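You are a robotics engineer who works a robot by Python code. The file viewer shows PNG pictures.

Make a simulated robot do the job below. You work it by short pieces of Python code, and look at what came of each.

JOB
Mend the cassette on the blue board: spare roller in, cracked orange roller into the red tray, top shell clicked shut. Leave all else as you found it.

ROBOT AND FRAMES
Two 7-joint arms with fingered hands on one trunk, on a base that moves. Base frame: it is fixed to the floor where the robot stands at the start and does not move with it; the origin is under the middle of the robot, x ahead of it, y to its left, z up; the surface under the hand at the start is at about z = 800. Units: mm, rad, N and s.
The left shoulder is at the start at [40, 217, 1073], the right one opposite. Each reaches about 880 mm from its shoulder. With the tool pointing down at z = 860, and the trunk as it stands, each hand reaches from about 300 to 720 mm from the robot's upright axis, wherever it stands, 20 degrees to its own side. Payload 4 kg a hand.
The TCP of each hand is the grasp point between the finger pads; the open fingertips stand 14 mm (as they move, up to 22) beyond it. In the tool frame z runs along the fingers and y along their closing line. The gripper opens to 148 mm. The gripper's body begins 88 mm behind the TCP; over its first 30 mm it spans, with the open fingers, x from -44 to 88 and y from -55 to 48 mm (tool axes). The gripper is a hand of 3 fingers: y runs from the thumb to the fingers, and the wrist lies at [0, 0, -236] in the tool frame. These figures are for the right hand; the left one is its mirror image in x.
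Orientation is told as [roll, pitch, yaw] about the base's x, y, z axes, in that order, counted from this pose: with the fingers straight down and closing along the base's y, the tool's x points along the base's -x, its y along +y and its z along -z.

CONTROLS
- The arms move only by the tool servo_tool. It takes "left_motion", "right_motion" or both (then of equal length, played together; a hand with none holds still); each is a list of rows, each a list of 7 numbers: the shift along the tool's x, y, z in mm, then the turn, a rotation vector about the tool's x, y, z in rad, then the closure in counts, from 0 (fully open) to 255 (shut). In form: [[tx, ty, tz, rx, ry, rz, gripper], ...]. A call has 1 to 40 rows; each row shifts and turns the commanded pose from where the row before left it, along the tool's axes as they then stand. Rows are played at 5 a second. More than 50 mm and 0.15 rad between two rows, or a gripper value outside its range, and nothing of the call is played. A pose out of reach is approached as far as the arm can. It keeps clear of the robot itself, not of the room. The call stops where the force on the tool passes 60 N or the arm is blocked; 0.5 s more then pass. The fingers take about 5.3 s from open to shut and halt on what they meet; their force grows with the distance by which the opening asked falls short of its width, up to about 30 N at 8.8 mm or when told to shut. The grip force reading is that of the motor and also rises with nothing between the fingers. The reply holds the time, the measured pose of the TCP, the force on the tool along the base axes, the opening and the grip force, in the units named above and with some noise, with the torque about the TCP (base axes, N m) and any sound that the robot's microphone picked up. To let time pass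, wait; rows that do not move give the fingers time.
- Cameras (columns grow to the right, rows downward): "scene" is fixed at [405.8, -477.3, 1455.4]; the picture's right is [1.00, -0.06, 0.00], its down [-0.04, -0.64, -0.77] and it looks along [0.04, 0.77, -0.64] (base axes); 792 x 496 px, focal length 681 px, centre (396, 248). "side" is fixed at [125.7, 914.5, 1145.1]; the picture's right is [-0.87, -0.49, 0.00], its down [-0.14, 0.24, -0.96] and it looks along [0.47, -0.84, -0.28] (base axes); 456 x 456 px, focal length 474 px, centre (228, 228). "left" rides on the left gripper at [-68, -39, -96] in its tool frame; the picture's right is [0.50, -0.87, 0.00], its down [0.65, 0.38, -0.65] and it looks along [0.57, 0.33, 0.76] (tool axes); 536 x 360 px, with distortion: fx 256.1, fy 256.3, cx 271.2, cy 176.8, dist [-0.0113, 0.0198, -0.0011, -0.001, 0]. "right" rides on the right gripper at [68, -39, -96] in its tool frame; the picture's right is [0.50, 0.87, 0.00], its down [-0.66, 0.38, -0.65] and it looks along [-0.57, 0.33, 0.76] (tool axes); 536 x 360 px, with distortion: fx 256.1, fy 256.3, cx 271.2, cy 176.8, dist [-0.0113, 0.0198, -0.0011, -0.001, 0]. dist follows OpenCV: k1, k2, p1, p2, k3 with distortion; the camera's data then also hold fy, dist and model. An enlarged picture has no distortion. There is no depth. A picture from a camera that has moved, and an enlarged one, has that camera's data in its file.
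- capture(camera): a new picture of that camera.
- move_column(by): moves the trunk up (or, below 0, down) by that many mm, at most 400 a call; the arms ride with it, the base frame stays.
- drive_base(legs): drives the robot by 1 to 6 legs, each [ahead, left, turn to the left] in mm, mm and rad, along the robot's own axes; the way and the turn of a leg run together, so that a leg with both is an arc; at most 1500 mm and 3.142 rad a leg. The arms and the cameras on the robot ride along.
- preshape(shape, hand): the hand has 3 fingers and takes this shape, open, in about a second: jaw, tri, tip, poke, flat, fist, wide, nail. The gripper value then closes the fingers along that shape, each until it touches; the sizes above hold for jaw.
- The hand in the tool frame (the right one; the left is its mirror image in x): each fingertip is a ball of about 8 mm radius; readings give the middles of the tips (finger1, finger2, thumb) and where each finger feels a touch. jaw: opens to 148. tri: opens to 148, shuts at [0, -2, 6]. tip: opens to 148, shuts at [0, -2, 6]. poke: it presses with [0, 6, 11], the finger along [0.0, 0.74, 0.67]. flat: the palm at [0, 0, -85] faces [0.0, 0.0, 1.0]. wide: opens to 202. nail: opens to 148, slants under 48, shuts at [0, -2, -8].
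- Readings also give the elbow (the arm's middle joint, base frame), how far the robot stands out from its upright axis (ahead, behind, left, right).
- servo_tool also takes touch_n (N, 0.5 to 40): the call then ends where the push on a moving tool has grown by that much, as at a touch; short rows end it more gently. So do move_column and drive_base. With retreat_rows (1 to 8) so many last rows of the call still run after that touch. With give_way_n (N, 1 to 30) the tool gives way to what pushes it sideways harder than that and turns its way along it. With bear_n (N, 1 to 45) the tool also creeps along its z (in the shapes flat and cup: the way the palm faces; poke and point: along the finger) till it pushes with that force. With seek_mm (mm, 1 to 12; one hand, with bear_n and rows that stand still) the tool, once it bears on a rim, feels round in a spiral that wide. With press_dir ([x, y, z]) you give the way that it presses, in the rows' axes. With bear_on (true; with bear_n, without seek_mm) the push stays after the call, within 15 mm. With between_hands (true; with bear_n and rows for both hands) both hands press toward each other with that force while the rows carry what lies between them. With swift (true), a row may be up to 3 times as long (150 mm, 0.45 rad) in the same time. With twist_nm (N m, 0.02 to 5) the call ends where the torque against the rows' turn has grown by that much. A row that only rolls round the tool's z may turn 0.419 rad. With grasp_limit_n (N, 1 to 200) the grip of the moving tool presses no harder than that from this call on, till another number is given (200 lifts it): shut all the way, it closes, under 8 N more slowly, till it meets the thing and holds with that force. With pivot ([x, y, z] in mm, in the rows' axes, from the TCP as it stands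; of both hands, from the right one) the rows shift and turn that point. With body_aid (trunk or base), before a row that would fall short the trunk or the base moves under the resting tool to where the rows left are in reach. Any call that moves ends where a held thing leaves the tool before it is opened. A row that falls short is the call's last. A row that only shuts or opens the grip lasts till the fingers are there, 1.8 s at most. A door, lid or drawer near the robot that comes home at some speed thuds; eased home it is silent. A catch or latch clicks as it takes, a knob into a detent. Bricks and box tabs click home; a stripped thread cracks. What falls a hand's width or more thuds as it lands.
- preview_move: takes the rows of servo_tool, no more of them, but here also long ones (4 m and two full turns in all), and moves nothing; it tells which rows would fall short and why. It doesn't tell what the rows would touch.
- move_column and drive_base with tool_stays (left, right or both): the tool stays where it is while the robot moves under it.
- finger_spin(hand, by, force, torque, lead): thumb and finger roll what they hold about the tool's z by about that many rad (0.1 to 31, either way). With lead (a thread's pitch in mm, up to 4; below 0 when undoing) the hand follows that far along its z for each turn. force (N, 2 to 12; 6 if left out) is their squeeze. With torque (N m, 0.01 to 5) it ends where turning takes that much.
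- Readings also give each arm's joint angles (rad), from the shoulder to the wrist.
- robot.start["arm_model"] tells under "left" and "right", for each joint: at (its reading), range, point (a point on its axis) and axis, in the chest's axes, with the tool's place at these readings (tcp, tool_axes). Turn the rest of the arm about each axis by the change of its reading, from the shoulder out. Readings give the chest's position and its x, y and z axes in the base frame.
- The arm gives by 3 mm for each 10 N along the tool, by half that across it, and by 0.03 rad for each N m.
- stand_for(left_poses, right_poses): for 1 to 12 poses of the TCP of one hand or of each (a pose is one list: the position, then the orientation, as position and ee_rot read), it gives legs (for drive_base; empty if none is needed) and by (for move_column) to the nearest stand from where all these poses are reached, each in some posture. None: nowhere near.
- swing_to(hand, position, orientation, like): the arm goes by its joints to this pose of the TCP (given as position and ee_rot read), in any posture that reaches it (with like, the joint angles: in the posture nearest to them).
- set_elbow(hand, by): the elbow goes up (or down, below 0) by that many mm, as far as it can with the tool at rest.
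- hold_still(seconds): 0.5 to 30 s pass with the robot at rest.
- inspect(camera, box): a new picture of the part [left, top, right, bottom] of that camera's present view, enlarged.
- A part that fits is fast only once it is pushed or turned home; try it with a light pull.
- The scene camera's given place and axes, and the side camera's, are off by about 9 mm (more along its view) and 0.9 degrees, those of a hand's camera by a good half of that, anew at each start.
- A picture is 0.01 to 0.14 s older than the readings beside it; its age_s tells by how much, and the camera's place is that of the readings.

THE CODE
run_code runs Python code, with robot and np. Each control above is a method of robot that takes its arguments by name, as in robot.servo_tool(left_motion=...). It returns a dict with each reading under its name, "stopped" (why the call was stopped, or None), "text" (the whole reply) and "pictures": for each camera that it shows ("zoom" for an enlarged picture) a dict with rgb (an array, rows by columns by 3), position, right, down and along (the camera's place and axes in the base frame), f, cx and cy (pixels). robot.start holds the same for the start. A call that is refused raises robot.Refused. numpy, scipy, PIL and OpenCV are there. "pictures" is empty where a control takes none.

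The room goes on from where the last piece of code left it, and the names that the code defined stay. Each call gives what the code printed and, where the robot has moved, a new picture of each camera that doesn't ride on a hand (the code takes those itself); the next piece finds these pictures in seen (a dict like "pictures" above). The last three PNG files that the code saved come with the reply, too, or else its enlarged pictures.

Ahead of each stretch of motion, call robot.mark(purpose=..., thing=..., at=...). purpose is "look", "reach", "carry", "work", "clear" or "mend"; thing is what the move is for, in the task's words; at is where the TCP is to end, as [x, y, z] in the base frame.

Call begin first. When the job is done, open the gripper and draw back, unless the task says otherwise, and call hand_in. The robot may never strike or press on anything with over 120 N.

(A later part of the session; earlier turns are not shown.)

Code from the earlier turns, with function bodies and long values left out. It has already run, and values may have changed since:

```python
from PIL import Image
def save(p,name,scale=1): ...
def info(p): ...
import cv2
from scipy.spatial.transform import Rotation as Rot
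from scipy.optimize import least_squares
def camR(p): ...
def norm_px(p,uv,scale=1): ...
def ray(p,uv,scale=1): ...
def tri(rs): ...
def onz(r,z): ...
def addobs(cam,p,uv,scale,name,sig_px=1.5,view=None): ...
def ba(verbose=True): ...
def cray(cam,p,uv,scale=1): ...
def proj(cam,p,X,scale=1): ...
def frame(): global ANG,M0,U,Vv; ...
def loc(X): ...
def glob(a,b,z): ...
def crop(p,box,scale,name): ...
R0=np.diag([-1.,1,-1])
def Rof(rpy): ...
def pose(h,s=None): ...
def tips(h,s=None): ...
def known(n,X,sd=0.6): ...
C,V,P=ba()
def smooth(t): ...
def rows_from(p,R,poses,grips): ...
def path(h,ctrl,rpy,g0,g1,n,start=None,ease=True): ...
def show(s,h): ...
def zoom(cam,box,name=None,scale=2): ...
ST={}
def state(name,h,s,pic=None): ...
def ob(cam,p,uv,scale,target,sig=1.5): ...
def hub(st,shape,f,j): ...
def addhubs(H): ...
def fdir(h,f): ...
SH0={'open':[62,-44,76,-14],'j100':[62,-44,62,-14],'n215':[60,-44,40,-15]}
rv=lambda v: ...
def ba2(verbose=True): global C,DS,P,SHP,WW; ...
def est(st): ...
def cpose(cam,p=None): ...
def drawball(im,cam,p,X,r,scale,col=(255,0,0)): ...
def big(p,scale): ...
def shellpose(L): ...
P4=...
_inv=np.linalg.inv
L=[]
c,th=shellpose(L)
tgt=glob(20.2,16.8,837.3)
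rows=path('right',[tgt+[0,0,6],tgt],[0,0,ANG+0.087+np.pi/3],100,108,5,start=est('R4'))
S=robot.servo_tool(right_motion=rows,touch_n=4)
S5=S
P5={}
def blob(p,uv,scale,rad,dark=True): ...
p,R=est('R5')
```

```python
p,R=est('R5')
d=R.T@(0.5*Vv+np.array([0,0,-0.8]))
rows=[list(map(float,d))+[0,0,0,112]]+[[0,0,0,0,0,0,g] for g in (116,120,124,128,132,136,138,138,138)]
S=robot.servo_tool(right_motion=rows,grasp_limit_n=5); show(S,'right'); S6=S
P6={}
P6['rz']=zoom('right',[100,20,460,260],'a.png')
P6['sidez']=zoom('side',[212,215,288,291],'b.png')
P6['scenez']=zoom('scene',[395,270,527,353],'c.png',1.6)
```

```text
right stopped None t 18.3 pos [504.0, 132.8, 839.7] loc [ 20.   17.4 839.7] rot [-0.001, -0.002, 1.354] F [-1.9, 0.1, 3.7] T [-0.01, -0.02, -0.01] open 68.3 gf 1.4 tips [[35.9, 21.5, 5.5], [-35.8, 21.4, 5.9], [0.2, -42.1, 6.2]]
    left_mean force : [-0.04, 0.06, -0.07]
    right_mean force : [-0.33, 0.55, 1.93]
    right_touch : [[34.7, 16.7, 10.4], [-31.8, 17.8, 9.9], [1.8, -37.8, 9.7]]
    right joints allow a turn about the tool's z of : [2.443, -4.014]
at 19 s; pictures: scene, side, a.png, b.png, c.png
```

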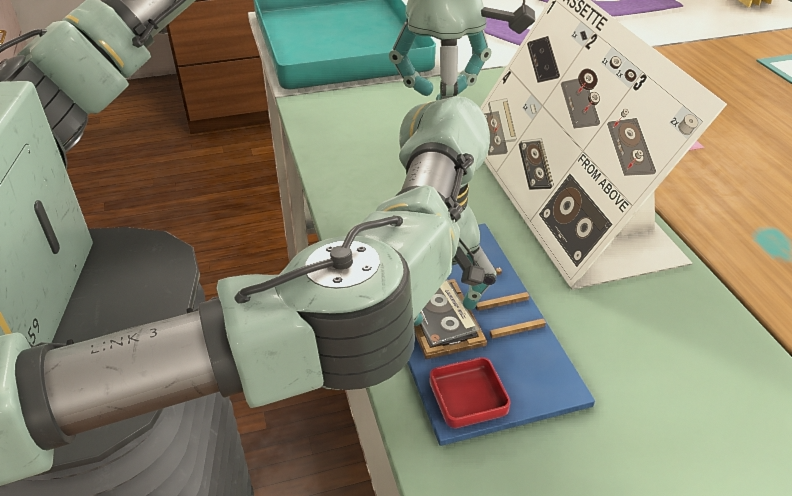

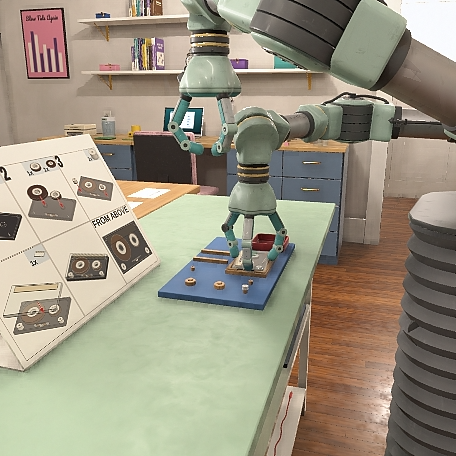

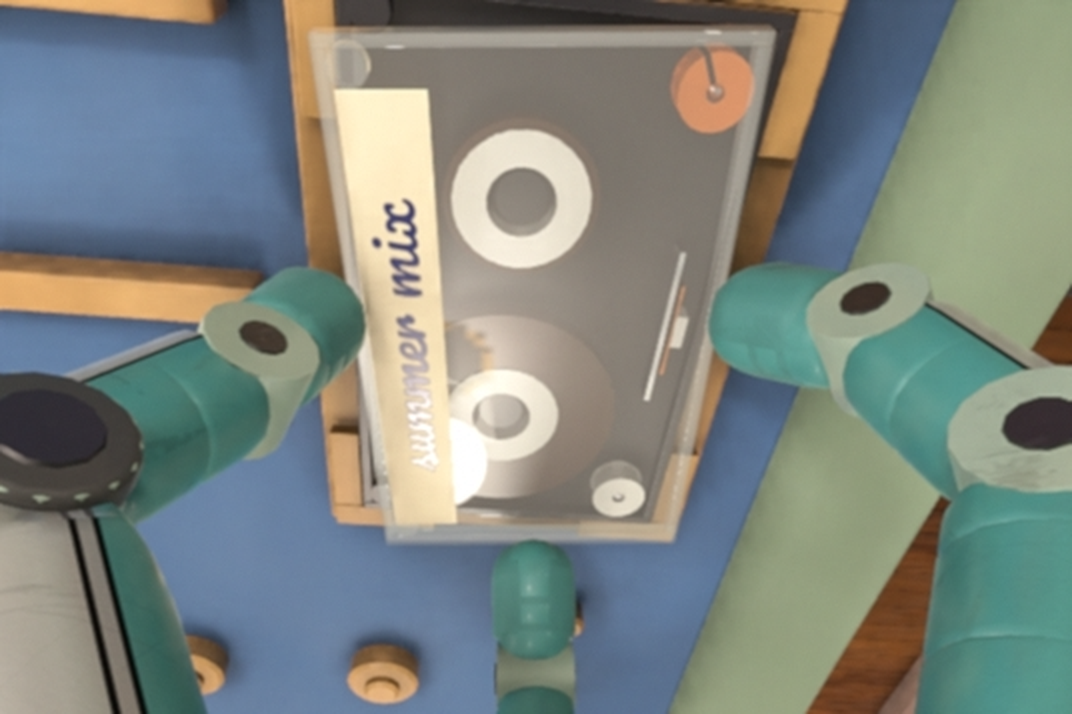

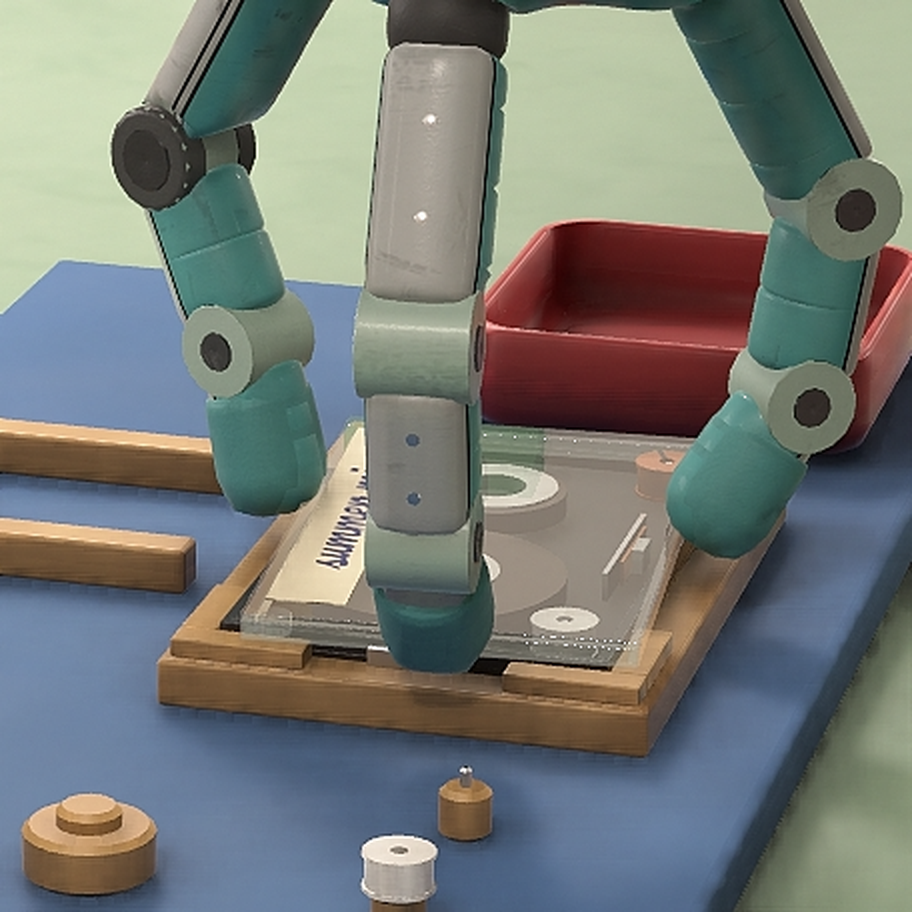

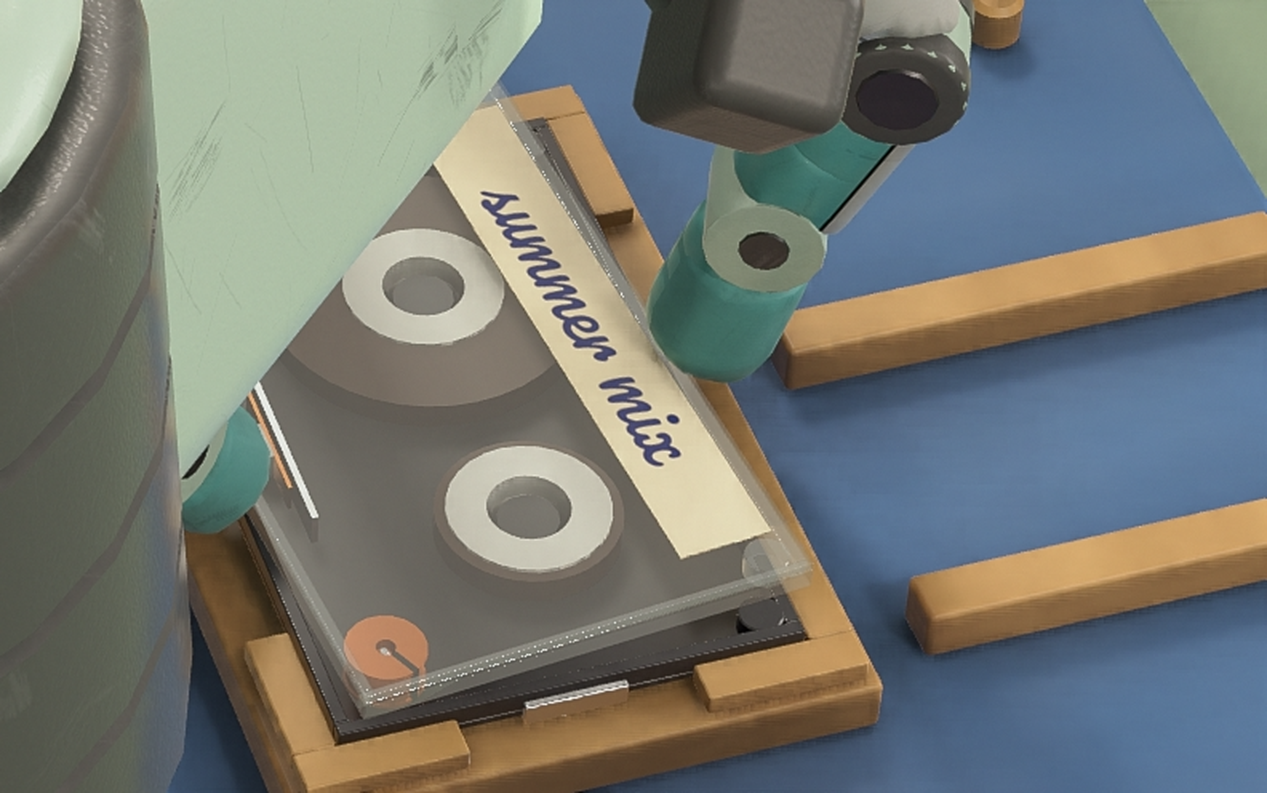

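```python
rows=[[0,0,0,0,0,0,128],[0,0,0.4,0,0,0,122],[0,0,1.3,0,0,0,122],[0,0,0,0,0,0,122]]+[[0,0,0,0,0,0,g] for g in (127,132,137,142,146,146,146,146)]
S=robot.servo_tool(right_motion=rows,grasp_limit_n=5); show(S,'right'); S7=S
P7={}
P7['rz']=zoom('right',[100,20,460,260],'a.png')
P7['sidez']=zoom('side',[212,215,288,291],'b.png')
P7['scenez']=zoom('scene',[395,270,527,353],'c.png',1.6)
```

```text
right stopped None t 23.2 pos [504.6, 131.9, 836.5] loc [ 20.4  16.4 836.5] rot [-0.001, -0.002, 1.352] F [-0.5, 0.3, 1.1] T [-0.01, -0.02, 0.0] open 70.0 gf 5.0 tips [[36.8, 22.0, 6.0], [-35.8, 21.4, 5.9], [-0.4, -43.1, 6.6]]
    left_mean force : [0.03, -0.2, -0.09]
    right_mean force : [-0.21, 0.42, 1.32]
    right_touch : [[33.9, 17.2, 7.1], [-31.1, 18.1, 6.8], [3.2, -38.2, 7.1]]
    right joints allow a turn about the tool's z of : [2.443, -4.014]
at 23 s; pictures: scene, side, a.png, b.png, c.png
```

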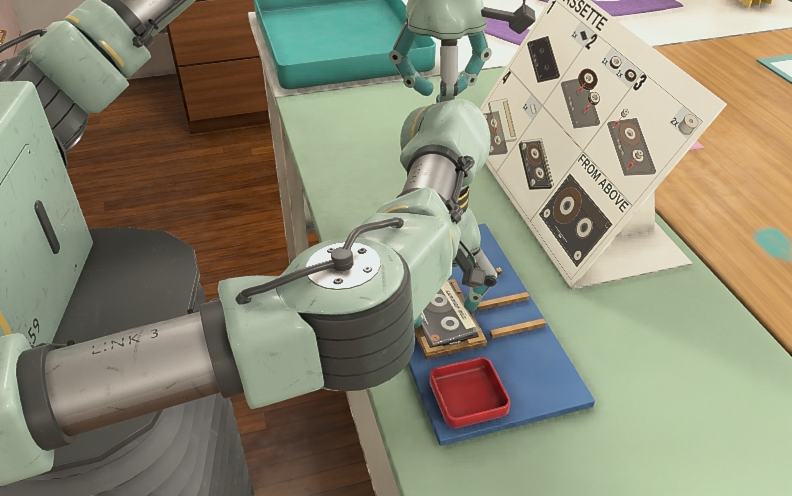

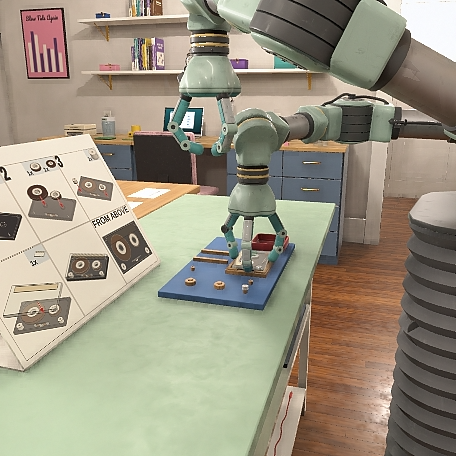

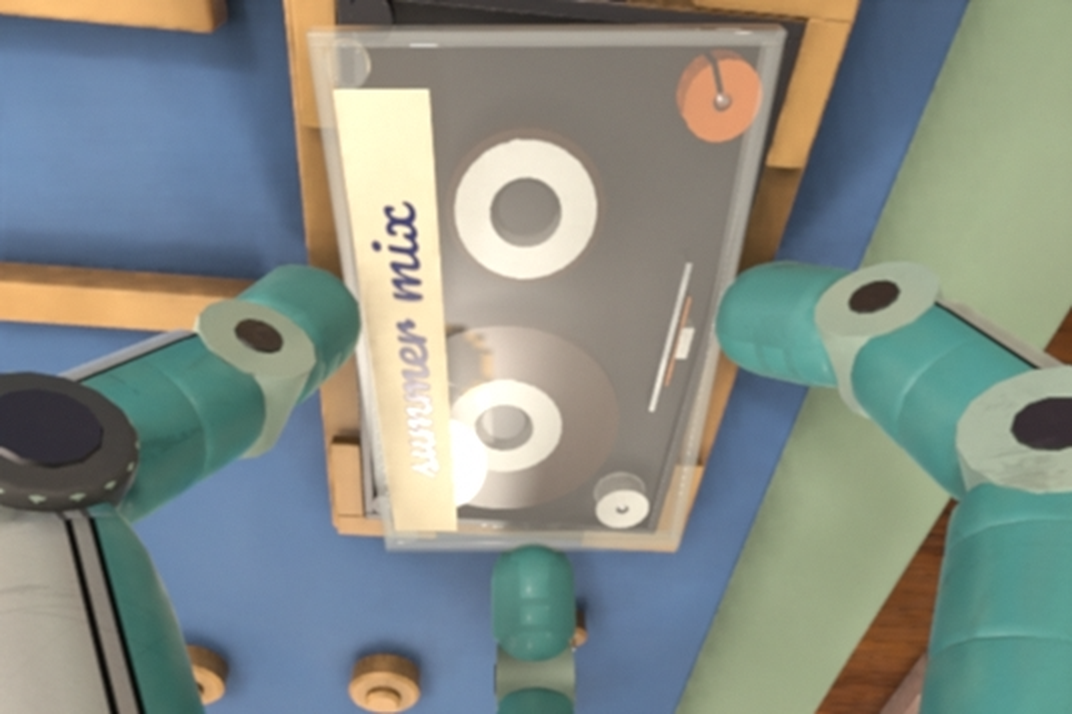

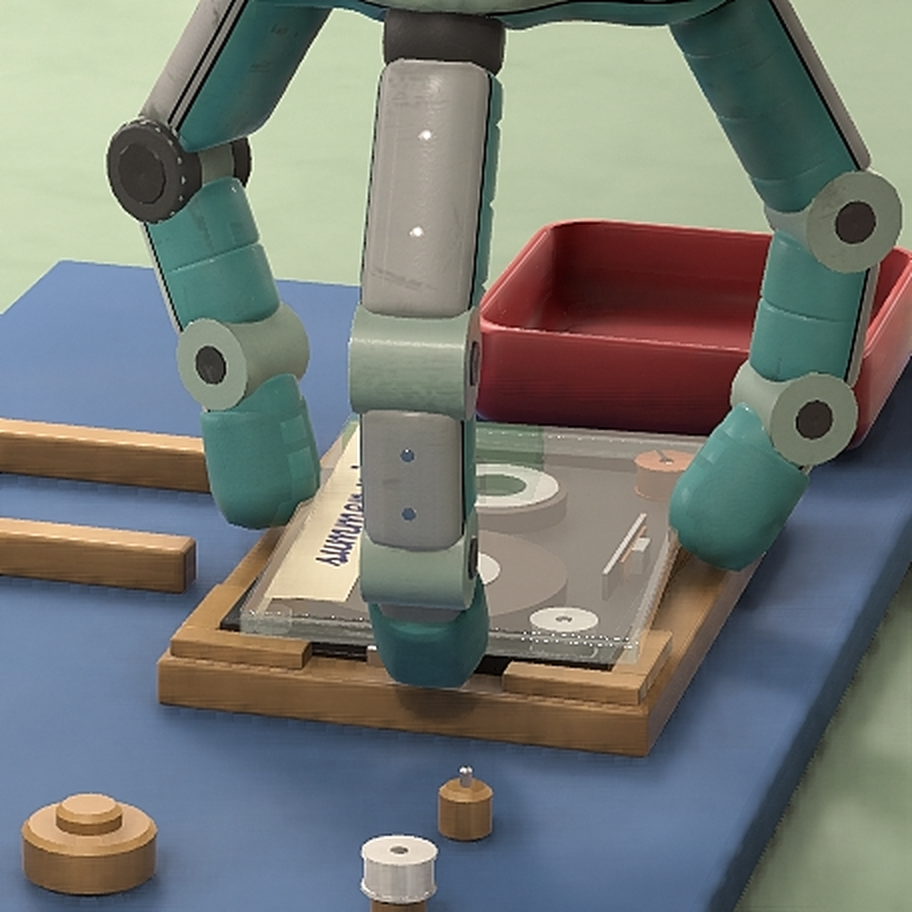

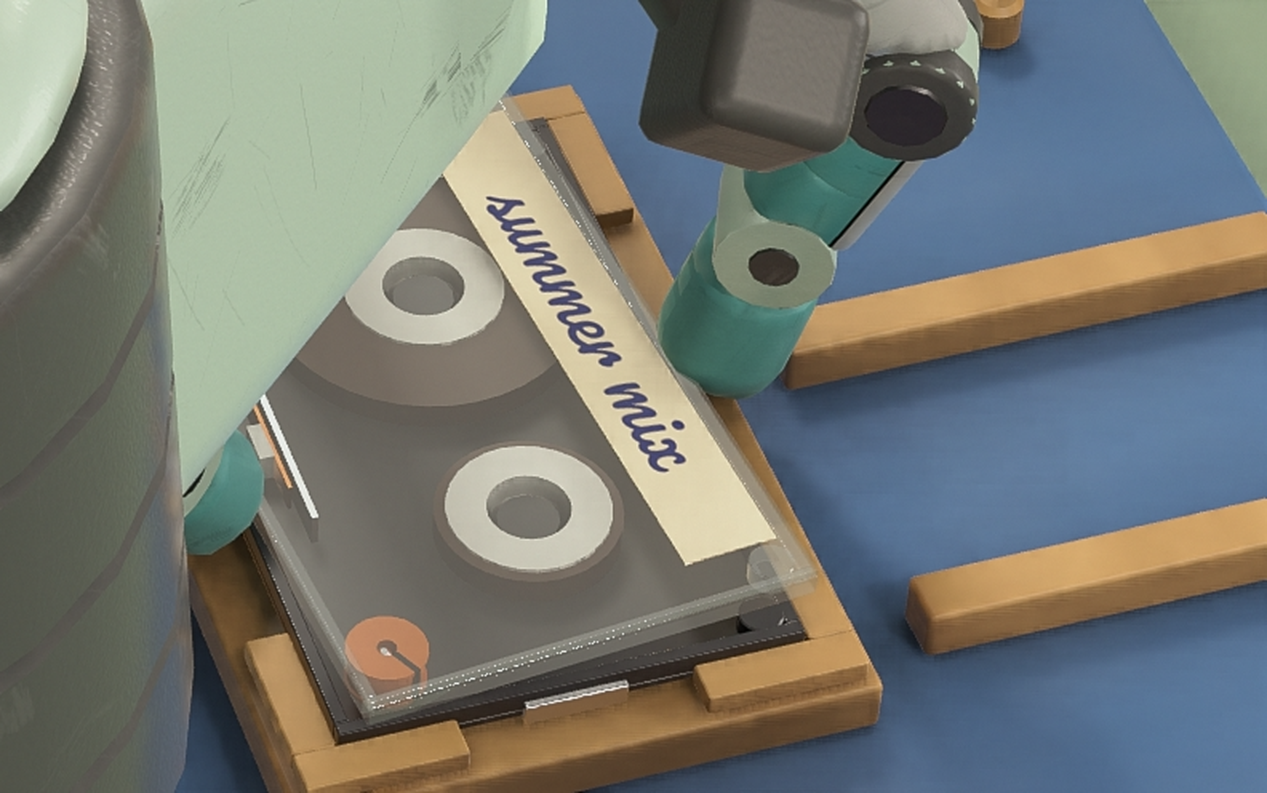

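```python
PARK=np.array([600.,-190,868])
robot.mark(purpose='carry',thing='top shell',at=PARK.tolist())
p,R=pose('right')
ps=[(p-0.7*Vv+[0,0,0.7],R),(p-1.2*Vv+[0,0,2.5],R),(p-1.2*Vv+[0,0,6],R),(p-1.2*Vv+[0,0,11],R),(p-1.2*Vv+[0,0,15],R)]
S=robot.servo_tool(right_motion=rows_from(p,R,ps,[146]*5)); show(S,'right'); S8=S
P8={}
P8['rz']=zoom('right',[100,20,460,260],'a.png')
P8['sidez']=zoom('side',[212,215,288,291],'b.png')
P8['scenez']=zoom('scene',[395,270,527,353],'c.png',1.6)
```

```text
right stopped None t 24.8 pos [504.0, 132.1, 849.9] loc [ 19.9  16.7 849.9] rot [-0.001, -0.002, 1.354] F [-0.5, 0.4, -0.4] T [0.01, 0.04, -0.01] open 62.5 gf 0.1 tips [[33.1, 18.5, 6.2], [-31.7, 18.9, 5.4], [0.2, -37.9, 5.1]]
    right joints allow a turn about the tool's z of : [2.443, -3.84]
at 25 s; pictures: scene, side, a.png, b.png, c.png
```

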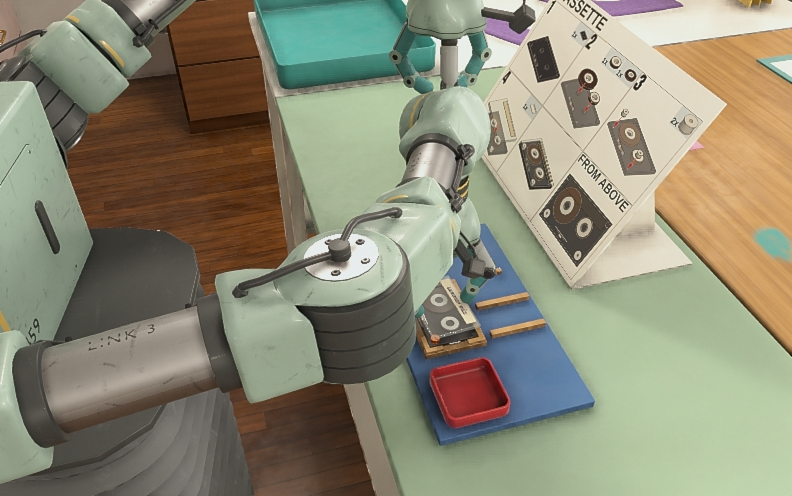

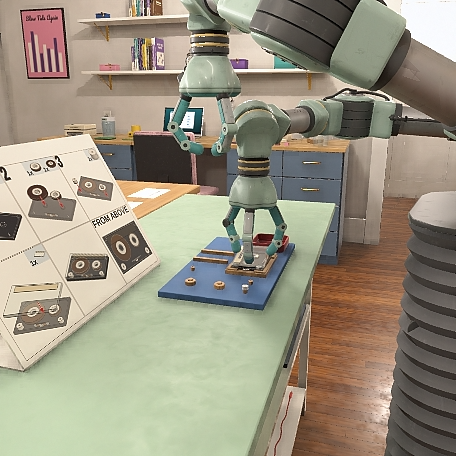

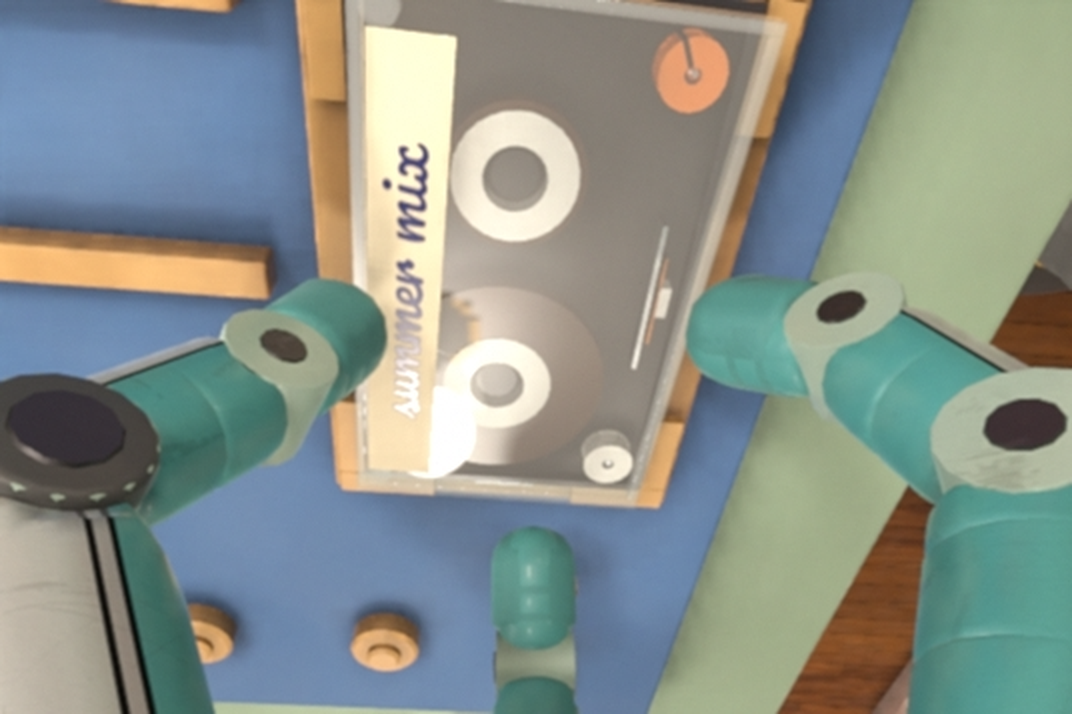

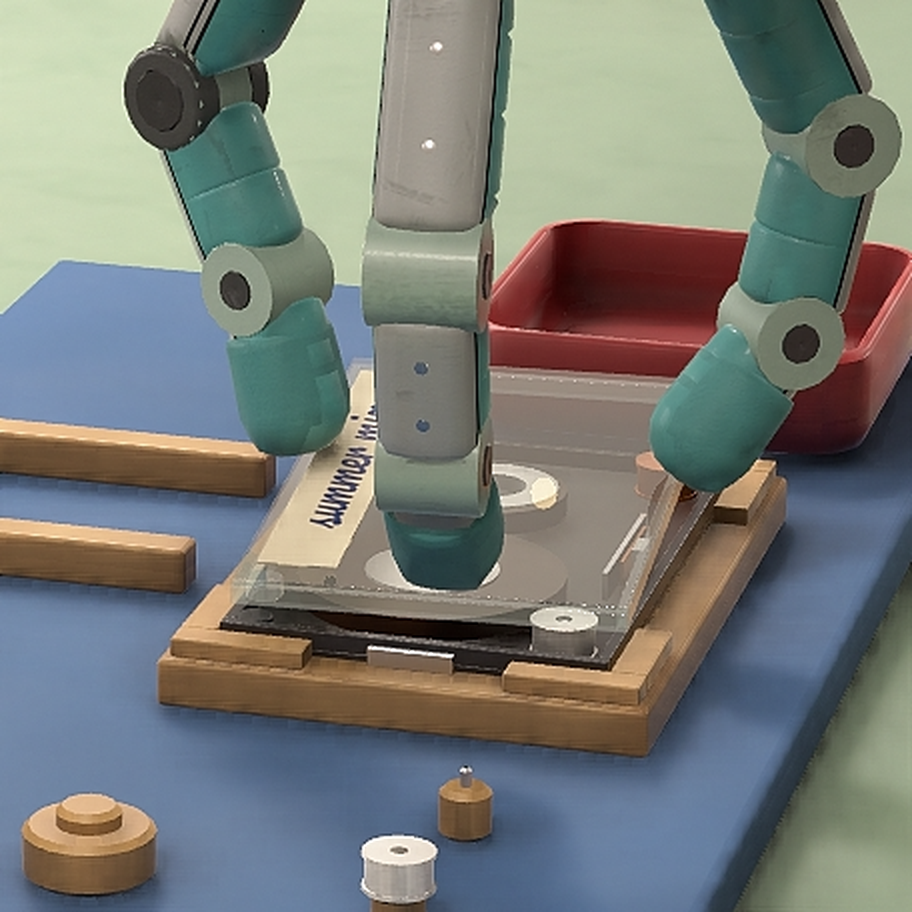

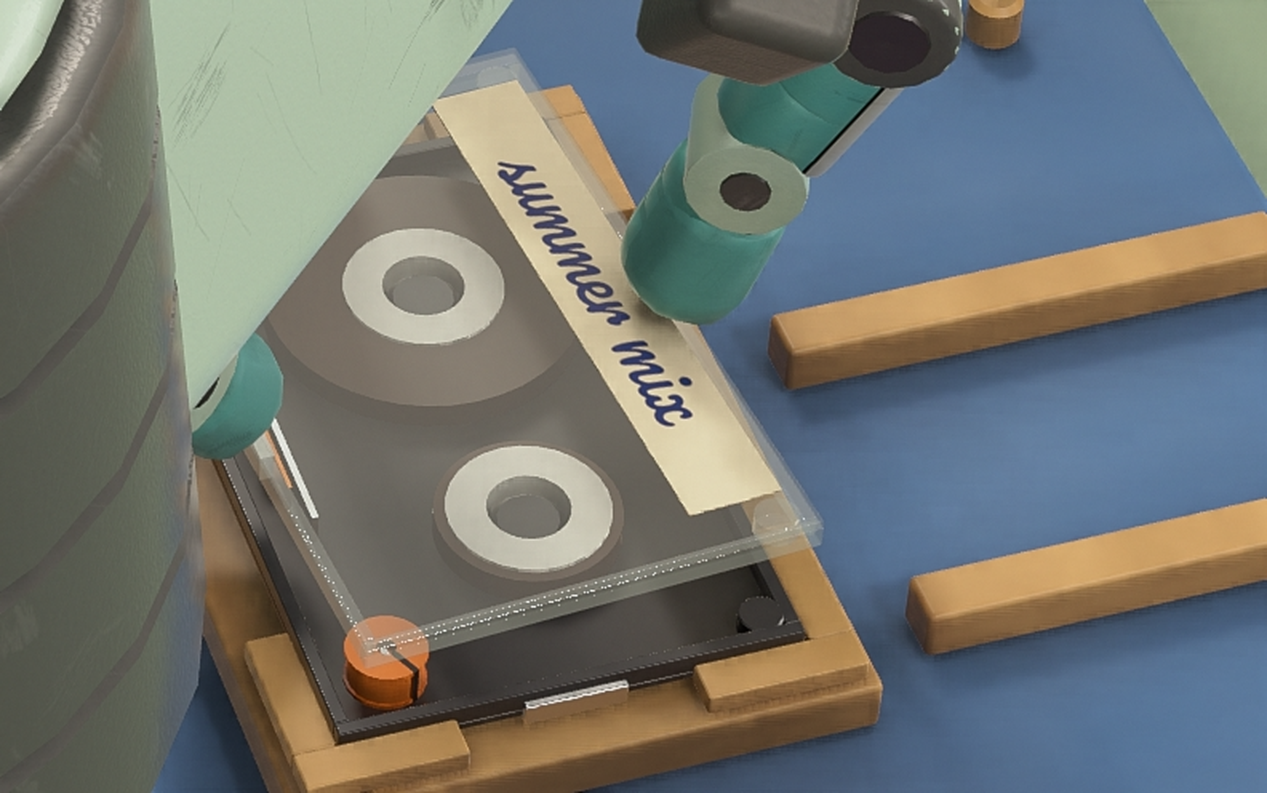

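```python
state('R8','right',S8,P8['rz'])
for k,uv in {'W':(608,464),'Hs':(516,176),'O':(692,73)}.items(): ob('R8',P8['rz'],uv,2,k,2 if k!='O' else 4)
for k in ['a8','t8']: SH0[k]=[62,-45,52,-13.6]
addhubs([('side',P8['sidez'],2,'R8','a8',[(0,'m',(853,145)),(0,'d',(799,342)),(1,'d',(487,467)),(1,'m',(487,275))]),
('R8',P8['rz'],2,'R8','a8',[(0,'d',(841,307)),(0,'m',(1025,424))]),
('R8',P8['rz'],2,'R8','t8',[(2,'d',(284,346))]),('scene',P8['scenez'],1.6,'R8','t8',[(2,'d',(745,191))]),('side',P8['sidez'],2,'R8','t8',[(2,'d',(234,290))])])
ba2(False); p,R=est('R8'); print(loc(p),Rot.from_matrix(R@R0).as_euler('xyz'),[loc(p+R@t) for t in ST['R8'][3]],P['L1'][2],SHP['a8'],SHP['t8'])
def fitshell(ol):
    A={k:P[k]-glob(22.4,0,P['L1'][2]) for k in ['L1','L2','L3','L4']}
    def res(x):
        r=[]
        for k,cam,pic,uv,sc in ol:
            X=x[:3]+rv(x[3:])@A[k] if isinstance(k,str) else x[:3]+rv(x[3:])@(k[0]*Vv+k[1]*U+np.array([0,0,k[2]]))
            r+=list(proj(cam,pic,X,sc)[0]-uv)
        return r
    s=least_squares(res,np.r_[glob(22,0,835),0,0,0]); x=s.x
    print('shell centre',loc(x[:3]),'rot about a,b,z',np.round([x[3:]@Vv,x[3:]@U,x[5]],4),'res',np.round(s.fun,1)); return x[:3],rv(x[3:])
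sc_,sR=fitshell([('L1','R8',P8['rz'],(458,37),2),('L2','R8',P8['rz'],(364,26),2),('L4','R8',P8['rz'],(367,468),2),
('L1','scene',P8['scenez'],(689,515),1.6),('L2','scene',P8['scenez'],(781,491),1.6),('L4','scene',P8['scenez'],(517,80),1.6),
('L3','side',P8['sidez'],(337,567),2),('L4','side',P8['sidez'],(256,560),2),((-31.9,-50,-.2),'R8',P8['rz'],(787,23),2),((-31.9,50,-.2),'side',P8['sidez'],(628,615),2),((-31.9,-50,-.2),'scene',P8['scenez'],(366,648),1.6)])
for t in ST['R8'][3]:
    q=sR.T@(p+R@t-sc_); print(np.round([q@Vv,q@U,q[2]],1))
z=zoom('side',[212,215,288,291],'b.png'); print(np.abs(z['rgb'].astype(float)-P8['sidez']['rgb']).mean())
```

```text
[ 19.4  16.9 850.2] [-8.52024123e-04 -2.02264567e-03  1.35407819e+00] [array([-11.3,  -5.2, 843.9]), array([ 15.6,  53.7, 844.8]), array([5.370e+01, 8.000e-01, 8.451e+02])] 829.5426032817741 [ 60.29899521 -44.67618722  52.35482422 -11.64407403] [-2396.51240291   551.16862613    46.1256517    -15.47844902]
shell centre [ 2.180e+01 -4.000e-01  8.378e+02] rot about a,b,z [-0.089  -0.021   0.0246] res [-19.9  15.7 -23.1  21.   13.7  16.4  -5.2   9.4  -3.1   9.7  16.4  22.4
   0.7  -5.9   2.3  -6.6  15.6  -8.3  -4.6  -0.8 -15.9   4.5]
[-33.1  -4.6   6.4]
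[-4.6 53.4 11.9]
[32.1 -0.2  6.7]
0.7942652226326049
at 25 s; pictures: b.png
```

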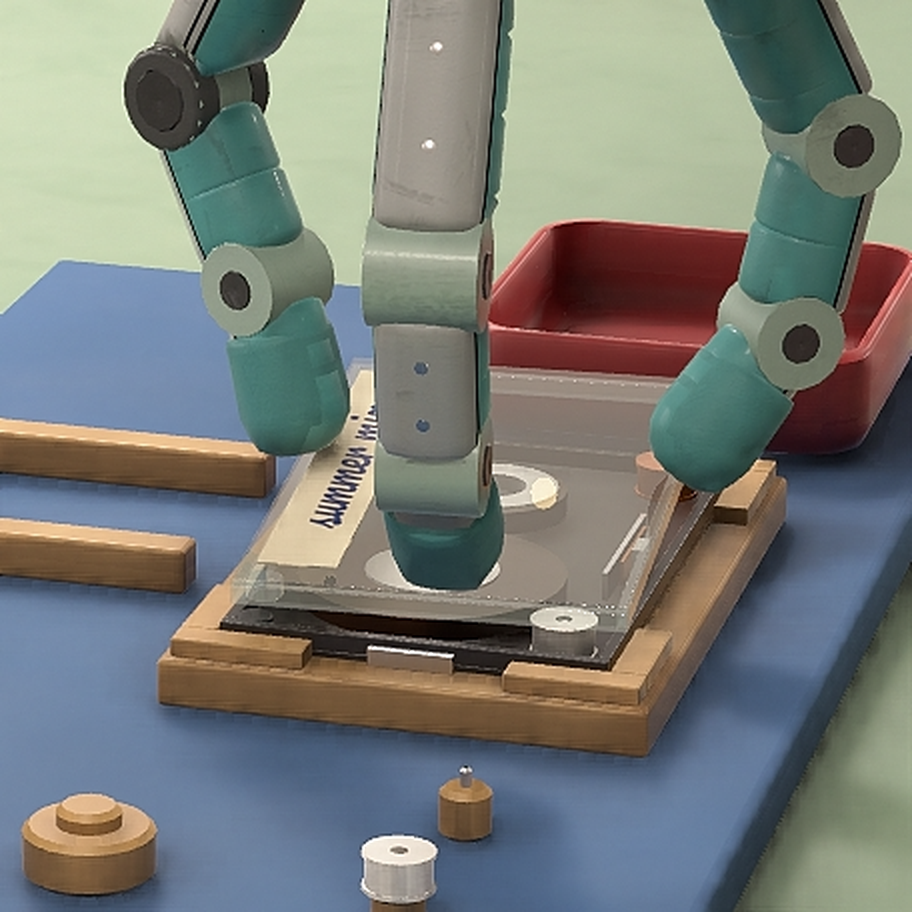

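```python
P8['rz2']=zoom('right',[100,20,460,260],'a.png')
P8['scenez2']=zoom('scene',[395,270,527,353],'c.png',1.6)
print(info(P8['rz']),info(P8['rz2']),P8['sidez']['age_s'],P8['scenez']['age_s'],P8['scenez2']['age_s'],z['age_s'])
sc_,sR=fitshell([
('L1','scene',P8['scenez'],(689,515),1.6),('L2','scene',P8['scenez'],(781,491),1.6),('L4','scene',P8['scenez'],(517,80),1.6),
('L3','side',P8['sidez'],(337,567),2),('L4','side',P8['sidez'],(256,560),2),((-31.9,50,-.2),'side',P8['sidez'],(628,615),2),((-31.9,-50,-.2),'scene',P8['scenez'],(366,648),1.6)])
for t in ST['R8'][3]:
    q=sR.T@(p+R@t-sc_); print(np.round([q@Vv,q@U,q[2]],1))
print(S8['text'])
```

```text
{'position': [526.5, 57.5, 946.0], 'right': [-0.9539, -0.3, -0.0027], 'down': [-0.2283, 0.7199, 0.6554], 'along': [-0.1947, 0.6258, -0.7553], 'f': 381.2, 'cx': 254.3, 'cy': 233.0, 'age_s': 0.038} {'position': [526.5, 57.5, 946.0], 'right': [-0.9539, -0.3, -0.0027], 'down': [-0.2283, 0.7199, 0.6554], 'along': [-0.1947, 0.6258, -0.7553], 'f': 381.2, 'cx': 254.3, 'cy': 233.0, 'age_s': 0.038} 0.122 0.125 0.125 0.122
shell centre [ 22.6   2.9 836.7] rot about a,b,z [-0.0506 -0.0124  0.0619] res [ 0.2 -0.6  0.2 -2.  -0.1  0.9 -0.5  0.3  0.1  1.2 -0.9 -2.1 -1.3  2.2]
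[-34.3  -6.4   7.2]
[-3.7 50.6 10.7]
[31.  -4.4  7.8]
clock: 24.8
left_position: [516.8, 263.1, 1051.2]
left_ee_rot: [-0.001, 0.001, 0.001]
left_contact_force: [0.1, 0.0, 0.3]
left_ft_torque: [0.01, 0.01, -0.01]
left_opening: 22.9
left_gripper_force: 0.0
left_shape: nail
left_fingertips: [[-16.8, 10.1, -7.8], [17.1, 10.0, -8.1], [-0.4, -19.9, -7.7]]
left_joint angles: [2.124, 0.698, -1.778, 1.471, -1.948, 2.203, -1.581]
left_elbow: [295.3, 430.6, 1224.0]
right_position: [504.0, 132.1, 849.9]
right_ee_rot: [-0.001, -0.002, 1.354]
right_contact_force: [-0.5, 0.4, -0.4]
right_ft_torque: [0.01, 0.04, -0.01]
right_opening: 62.5
right_gripper_force: 0.1
right_shape: jaw
right_fingertips: [[33.1, 18.5, 6.2], [-31.7, 18.9, 5.4], [0.2, -37.9, 5.1]]
right_joint angles: [1.651, -0.155, -1.646, 1.15, -2.046, 1.836, 0.939]
right_elbow: [394.5, -133.1, 1099.5]
right joints allow a turn about the tool's z of: [2.443, -3.84]
trunk travel left (down, up): [-243.0, 263.0]
robot x, y, heading: [-0.1, -4.7, 0.0]
stands out: [611.0, 276.0, 505.0, 278.0]
chest position: [4.7, 1.9, 1072.7]
chest axes: [[1.0, 0.0, -0.0049], [0.0, 1.0, -0.0018], [0.0049, 0.0018, 1.0]]
at 25 s; pictures: a.png, c.png
```

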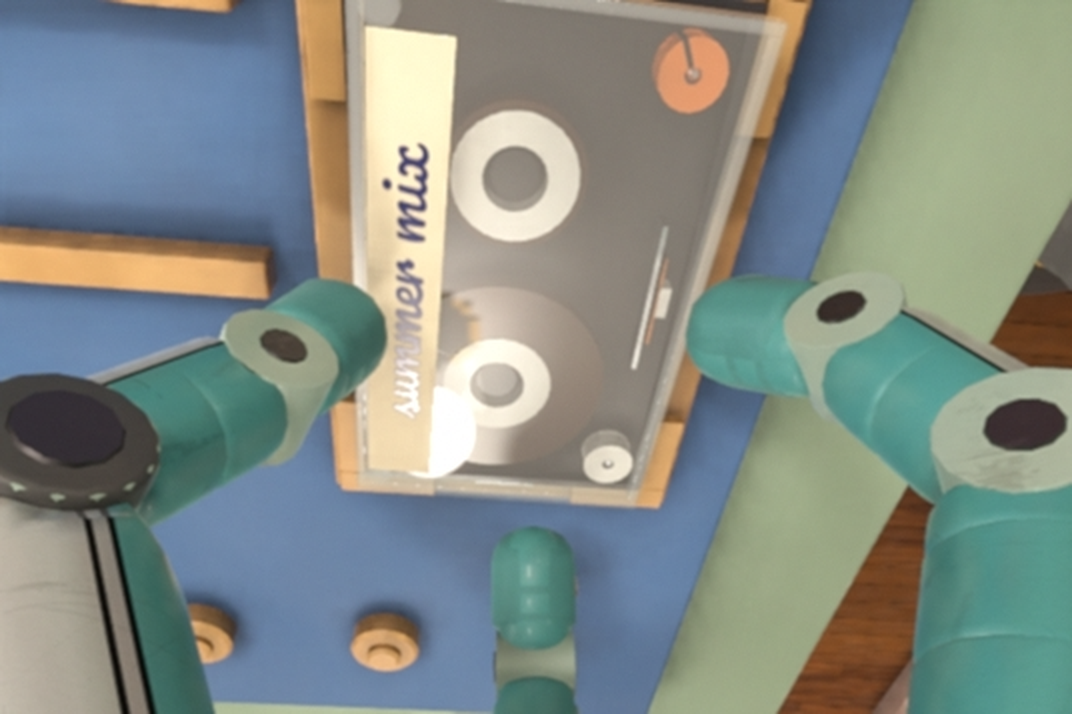

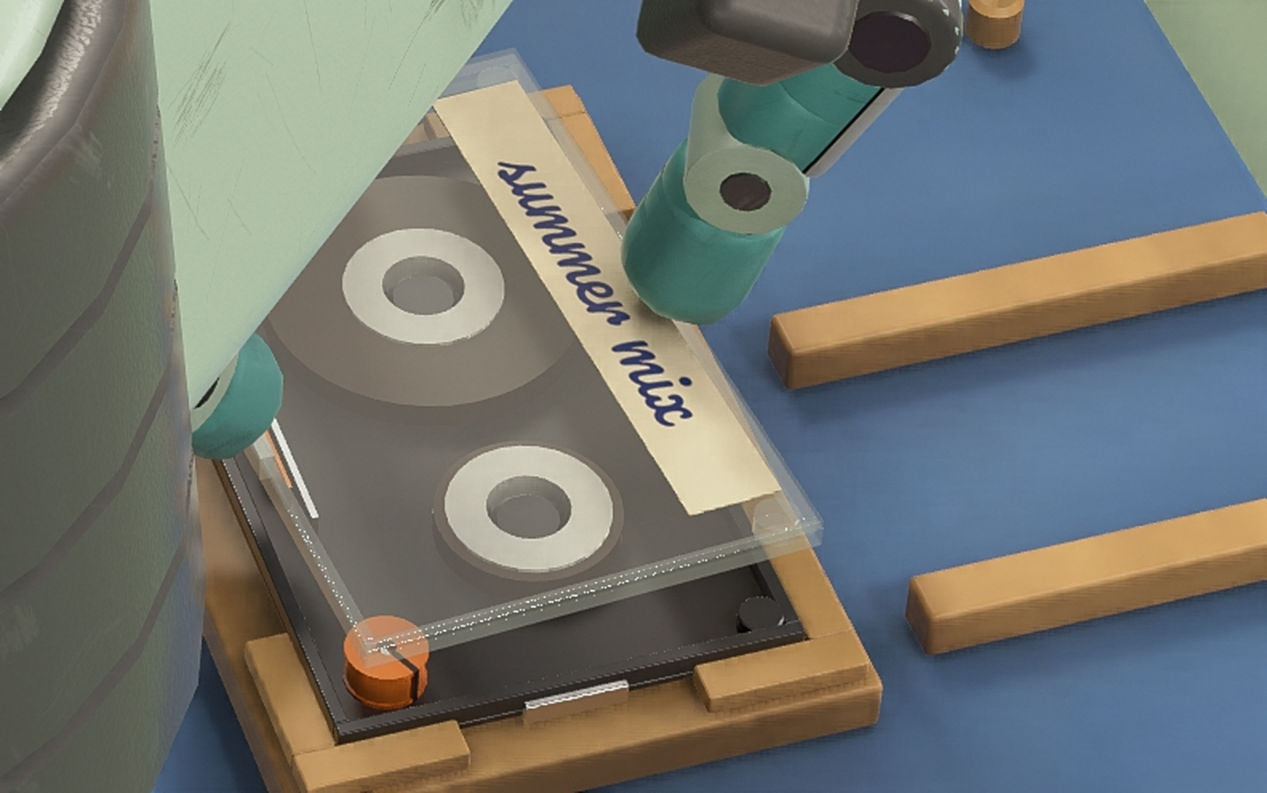

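```python
S=robot.hold_still(seconds=0.5); show(S,'right'); S9=S
P9={}
P9['rz']=zoom('right',[100,0,460,240],'a.png')
P9['sidez']=zoom('side',[212,215,288,291],'b.png')
P9['scenez']=zoom('scene',[395,270,527,353],'c.png',1.6)
```

```text
right stopped None t 25.3 pos [504.1, 132.2, 850.0] loc [ 19.9  16.8 850. ] rot [-0.001, -0.002, 1.354] F [1.2, 0.0, -1.2] T [-0.01, 0.01, 0.0] open 62.3 gf 0.1 tips [[33.7, 19.9, 5.7], [-34.4, 20.6, 6.6], [-0.2, -40.0, 5.9]]
    left_mean force : [0.17, -0.31, -0.02]
    right_mean force : [0.25, 0.53, 0.21]
at 25 s; pictures: scene, side, a.png, b.png, c.png
```

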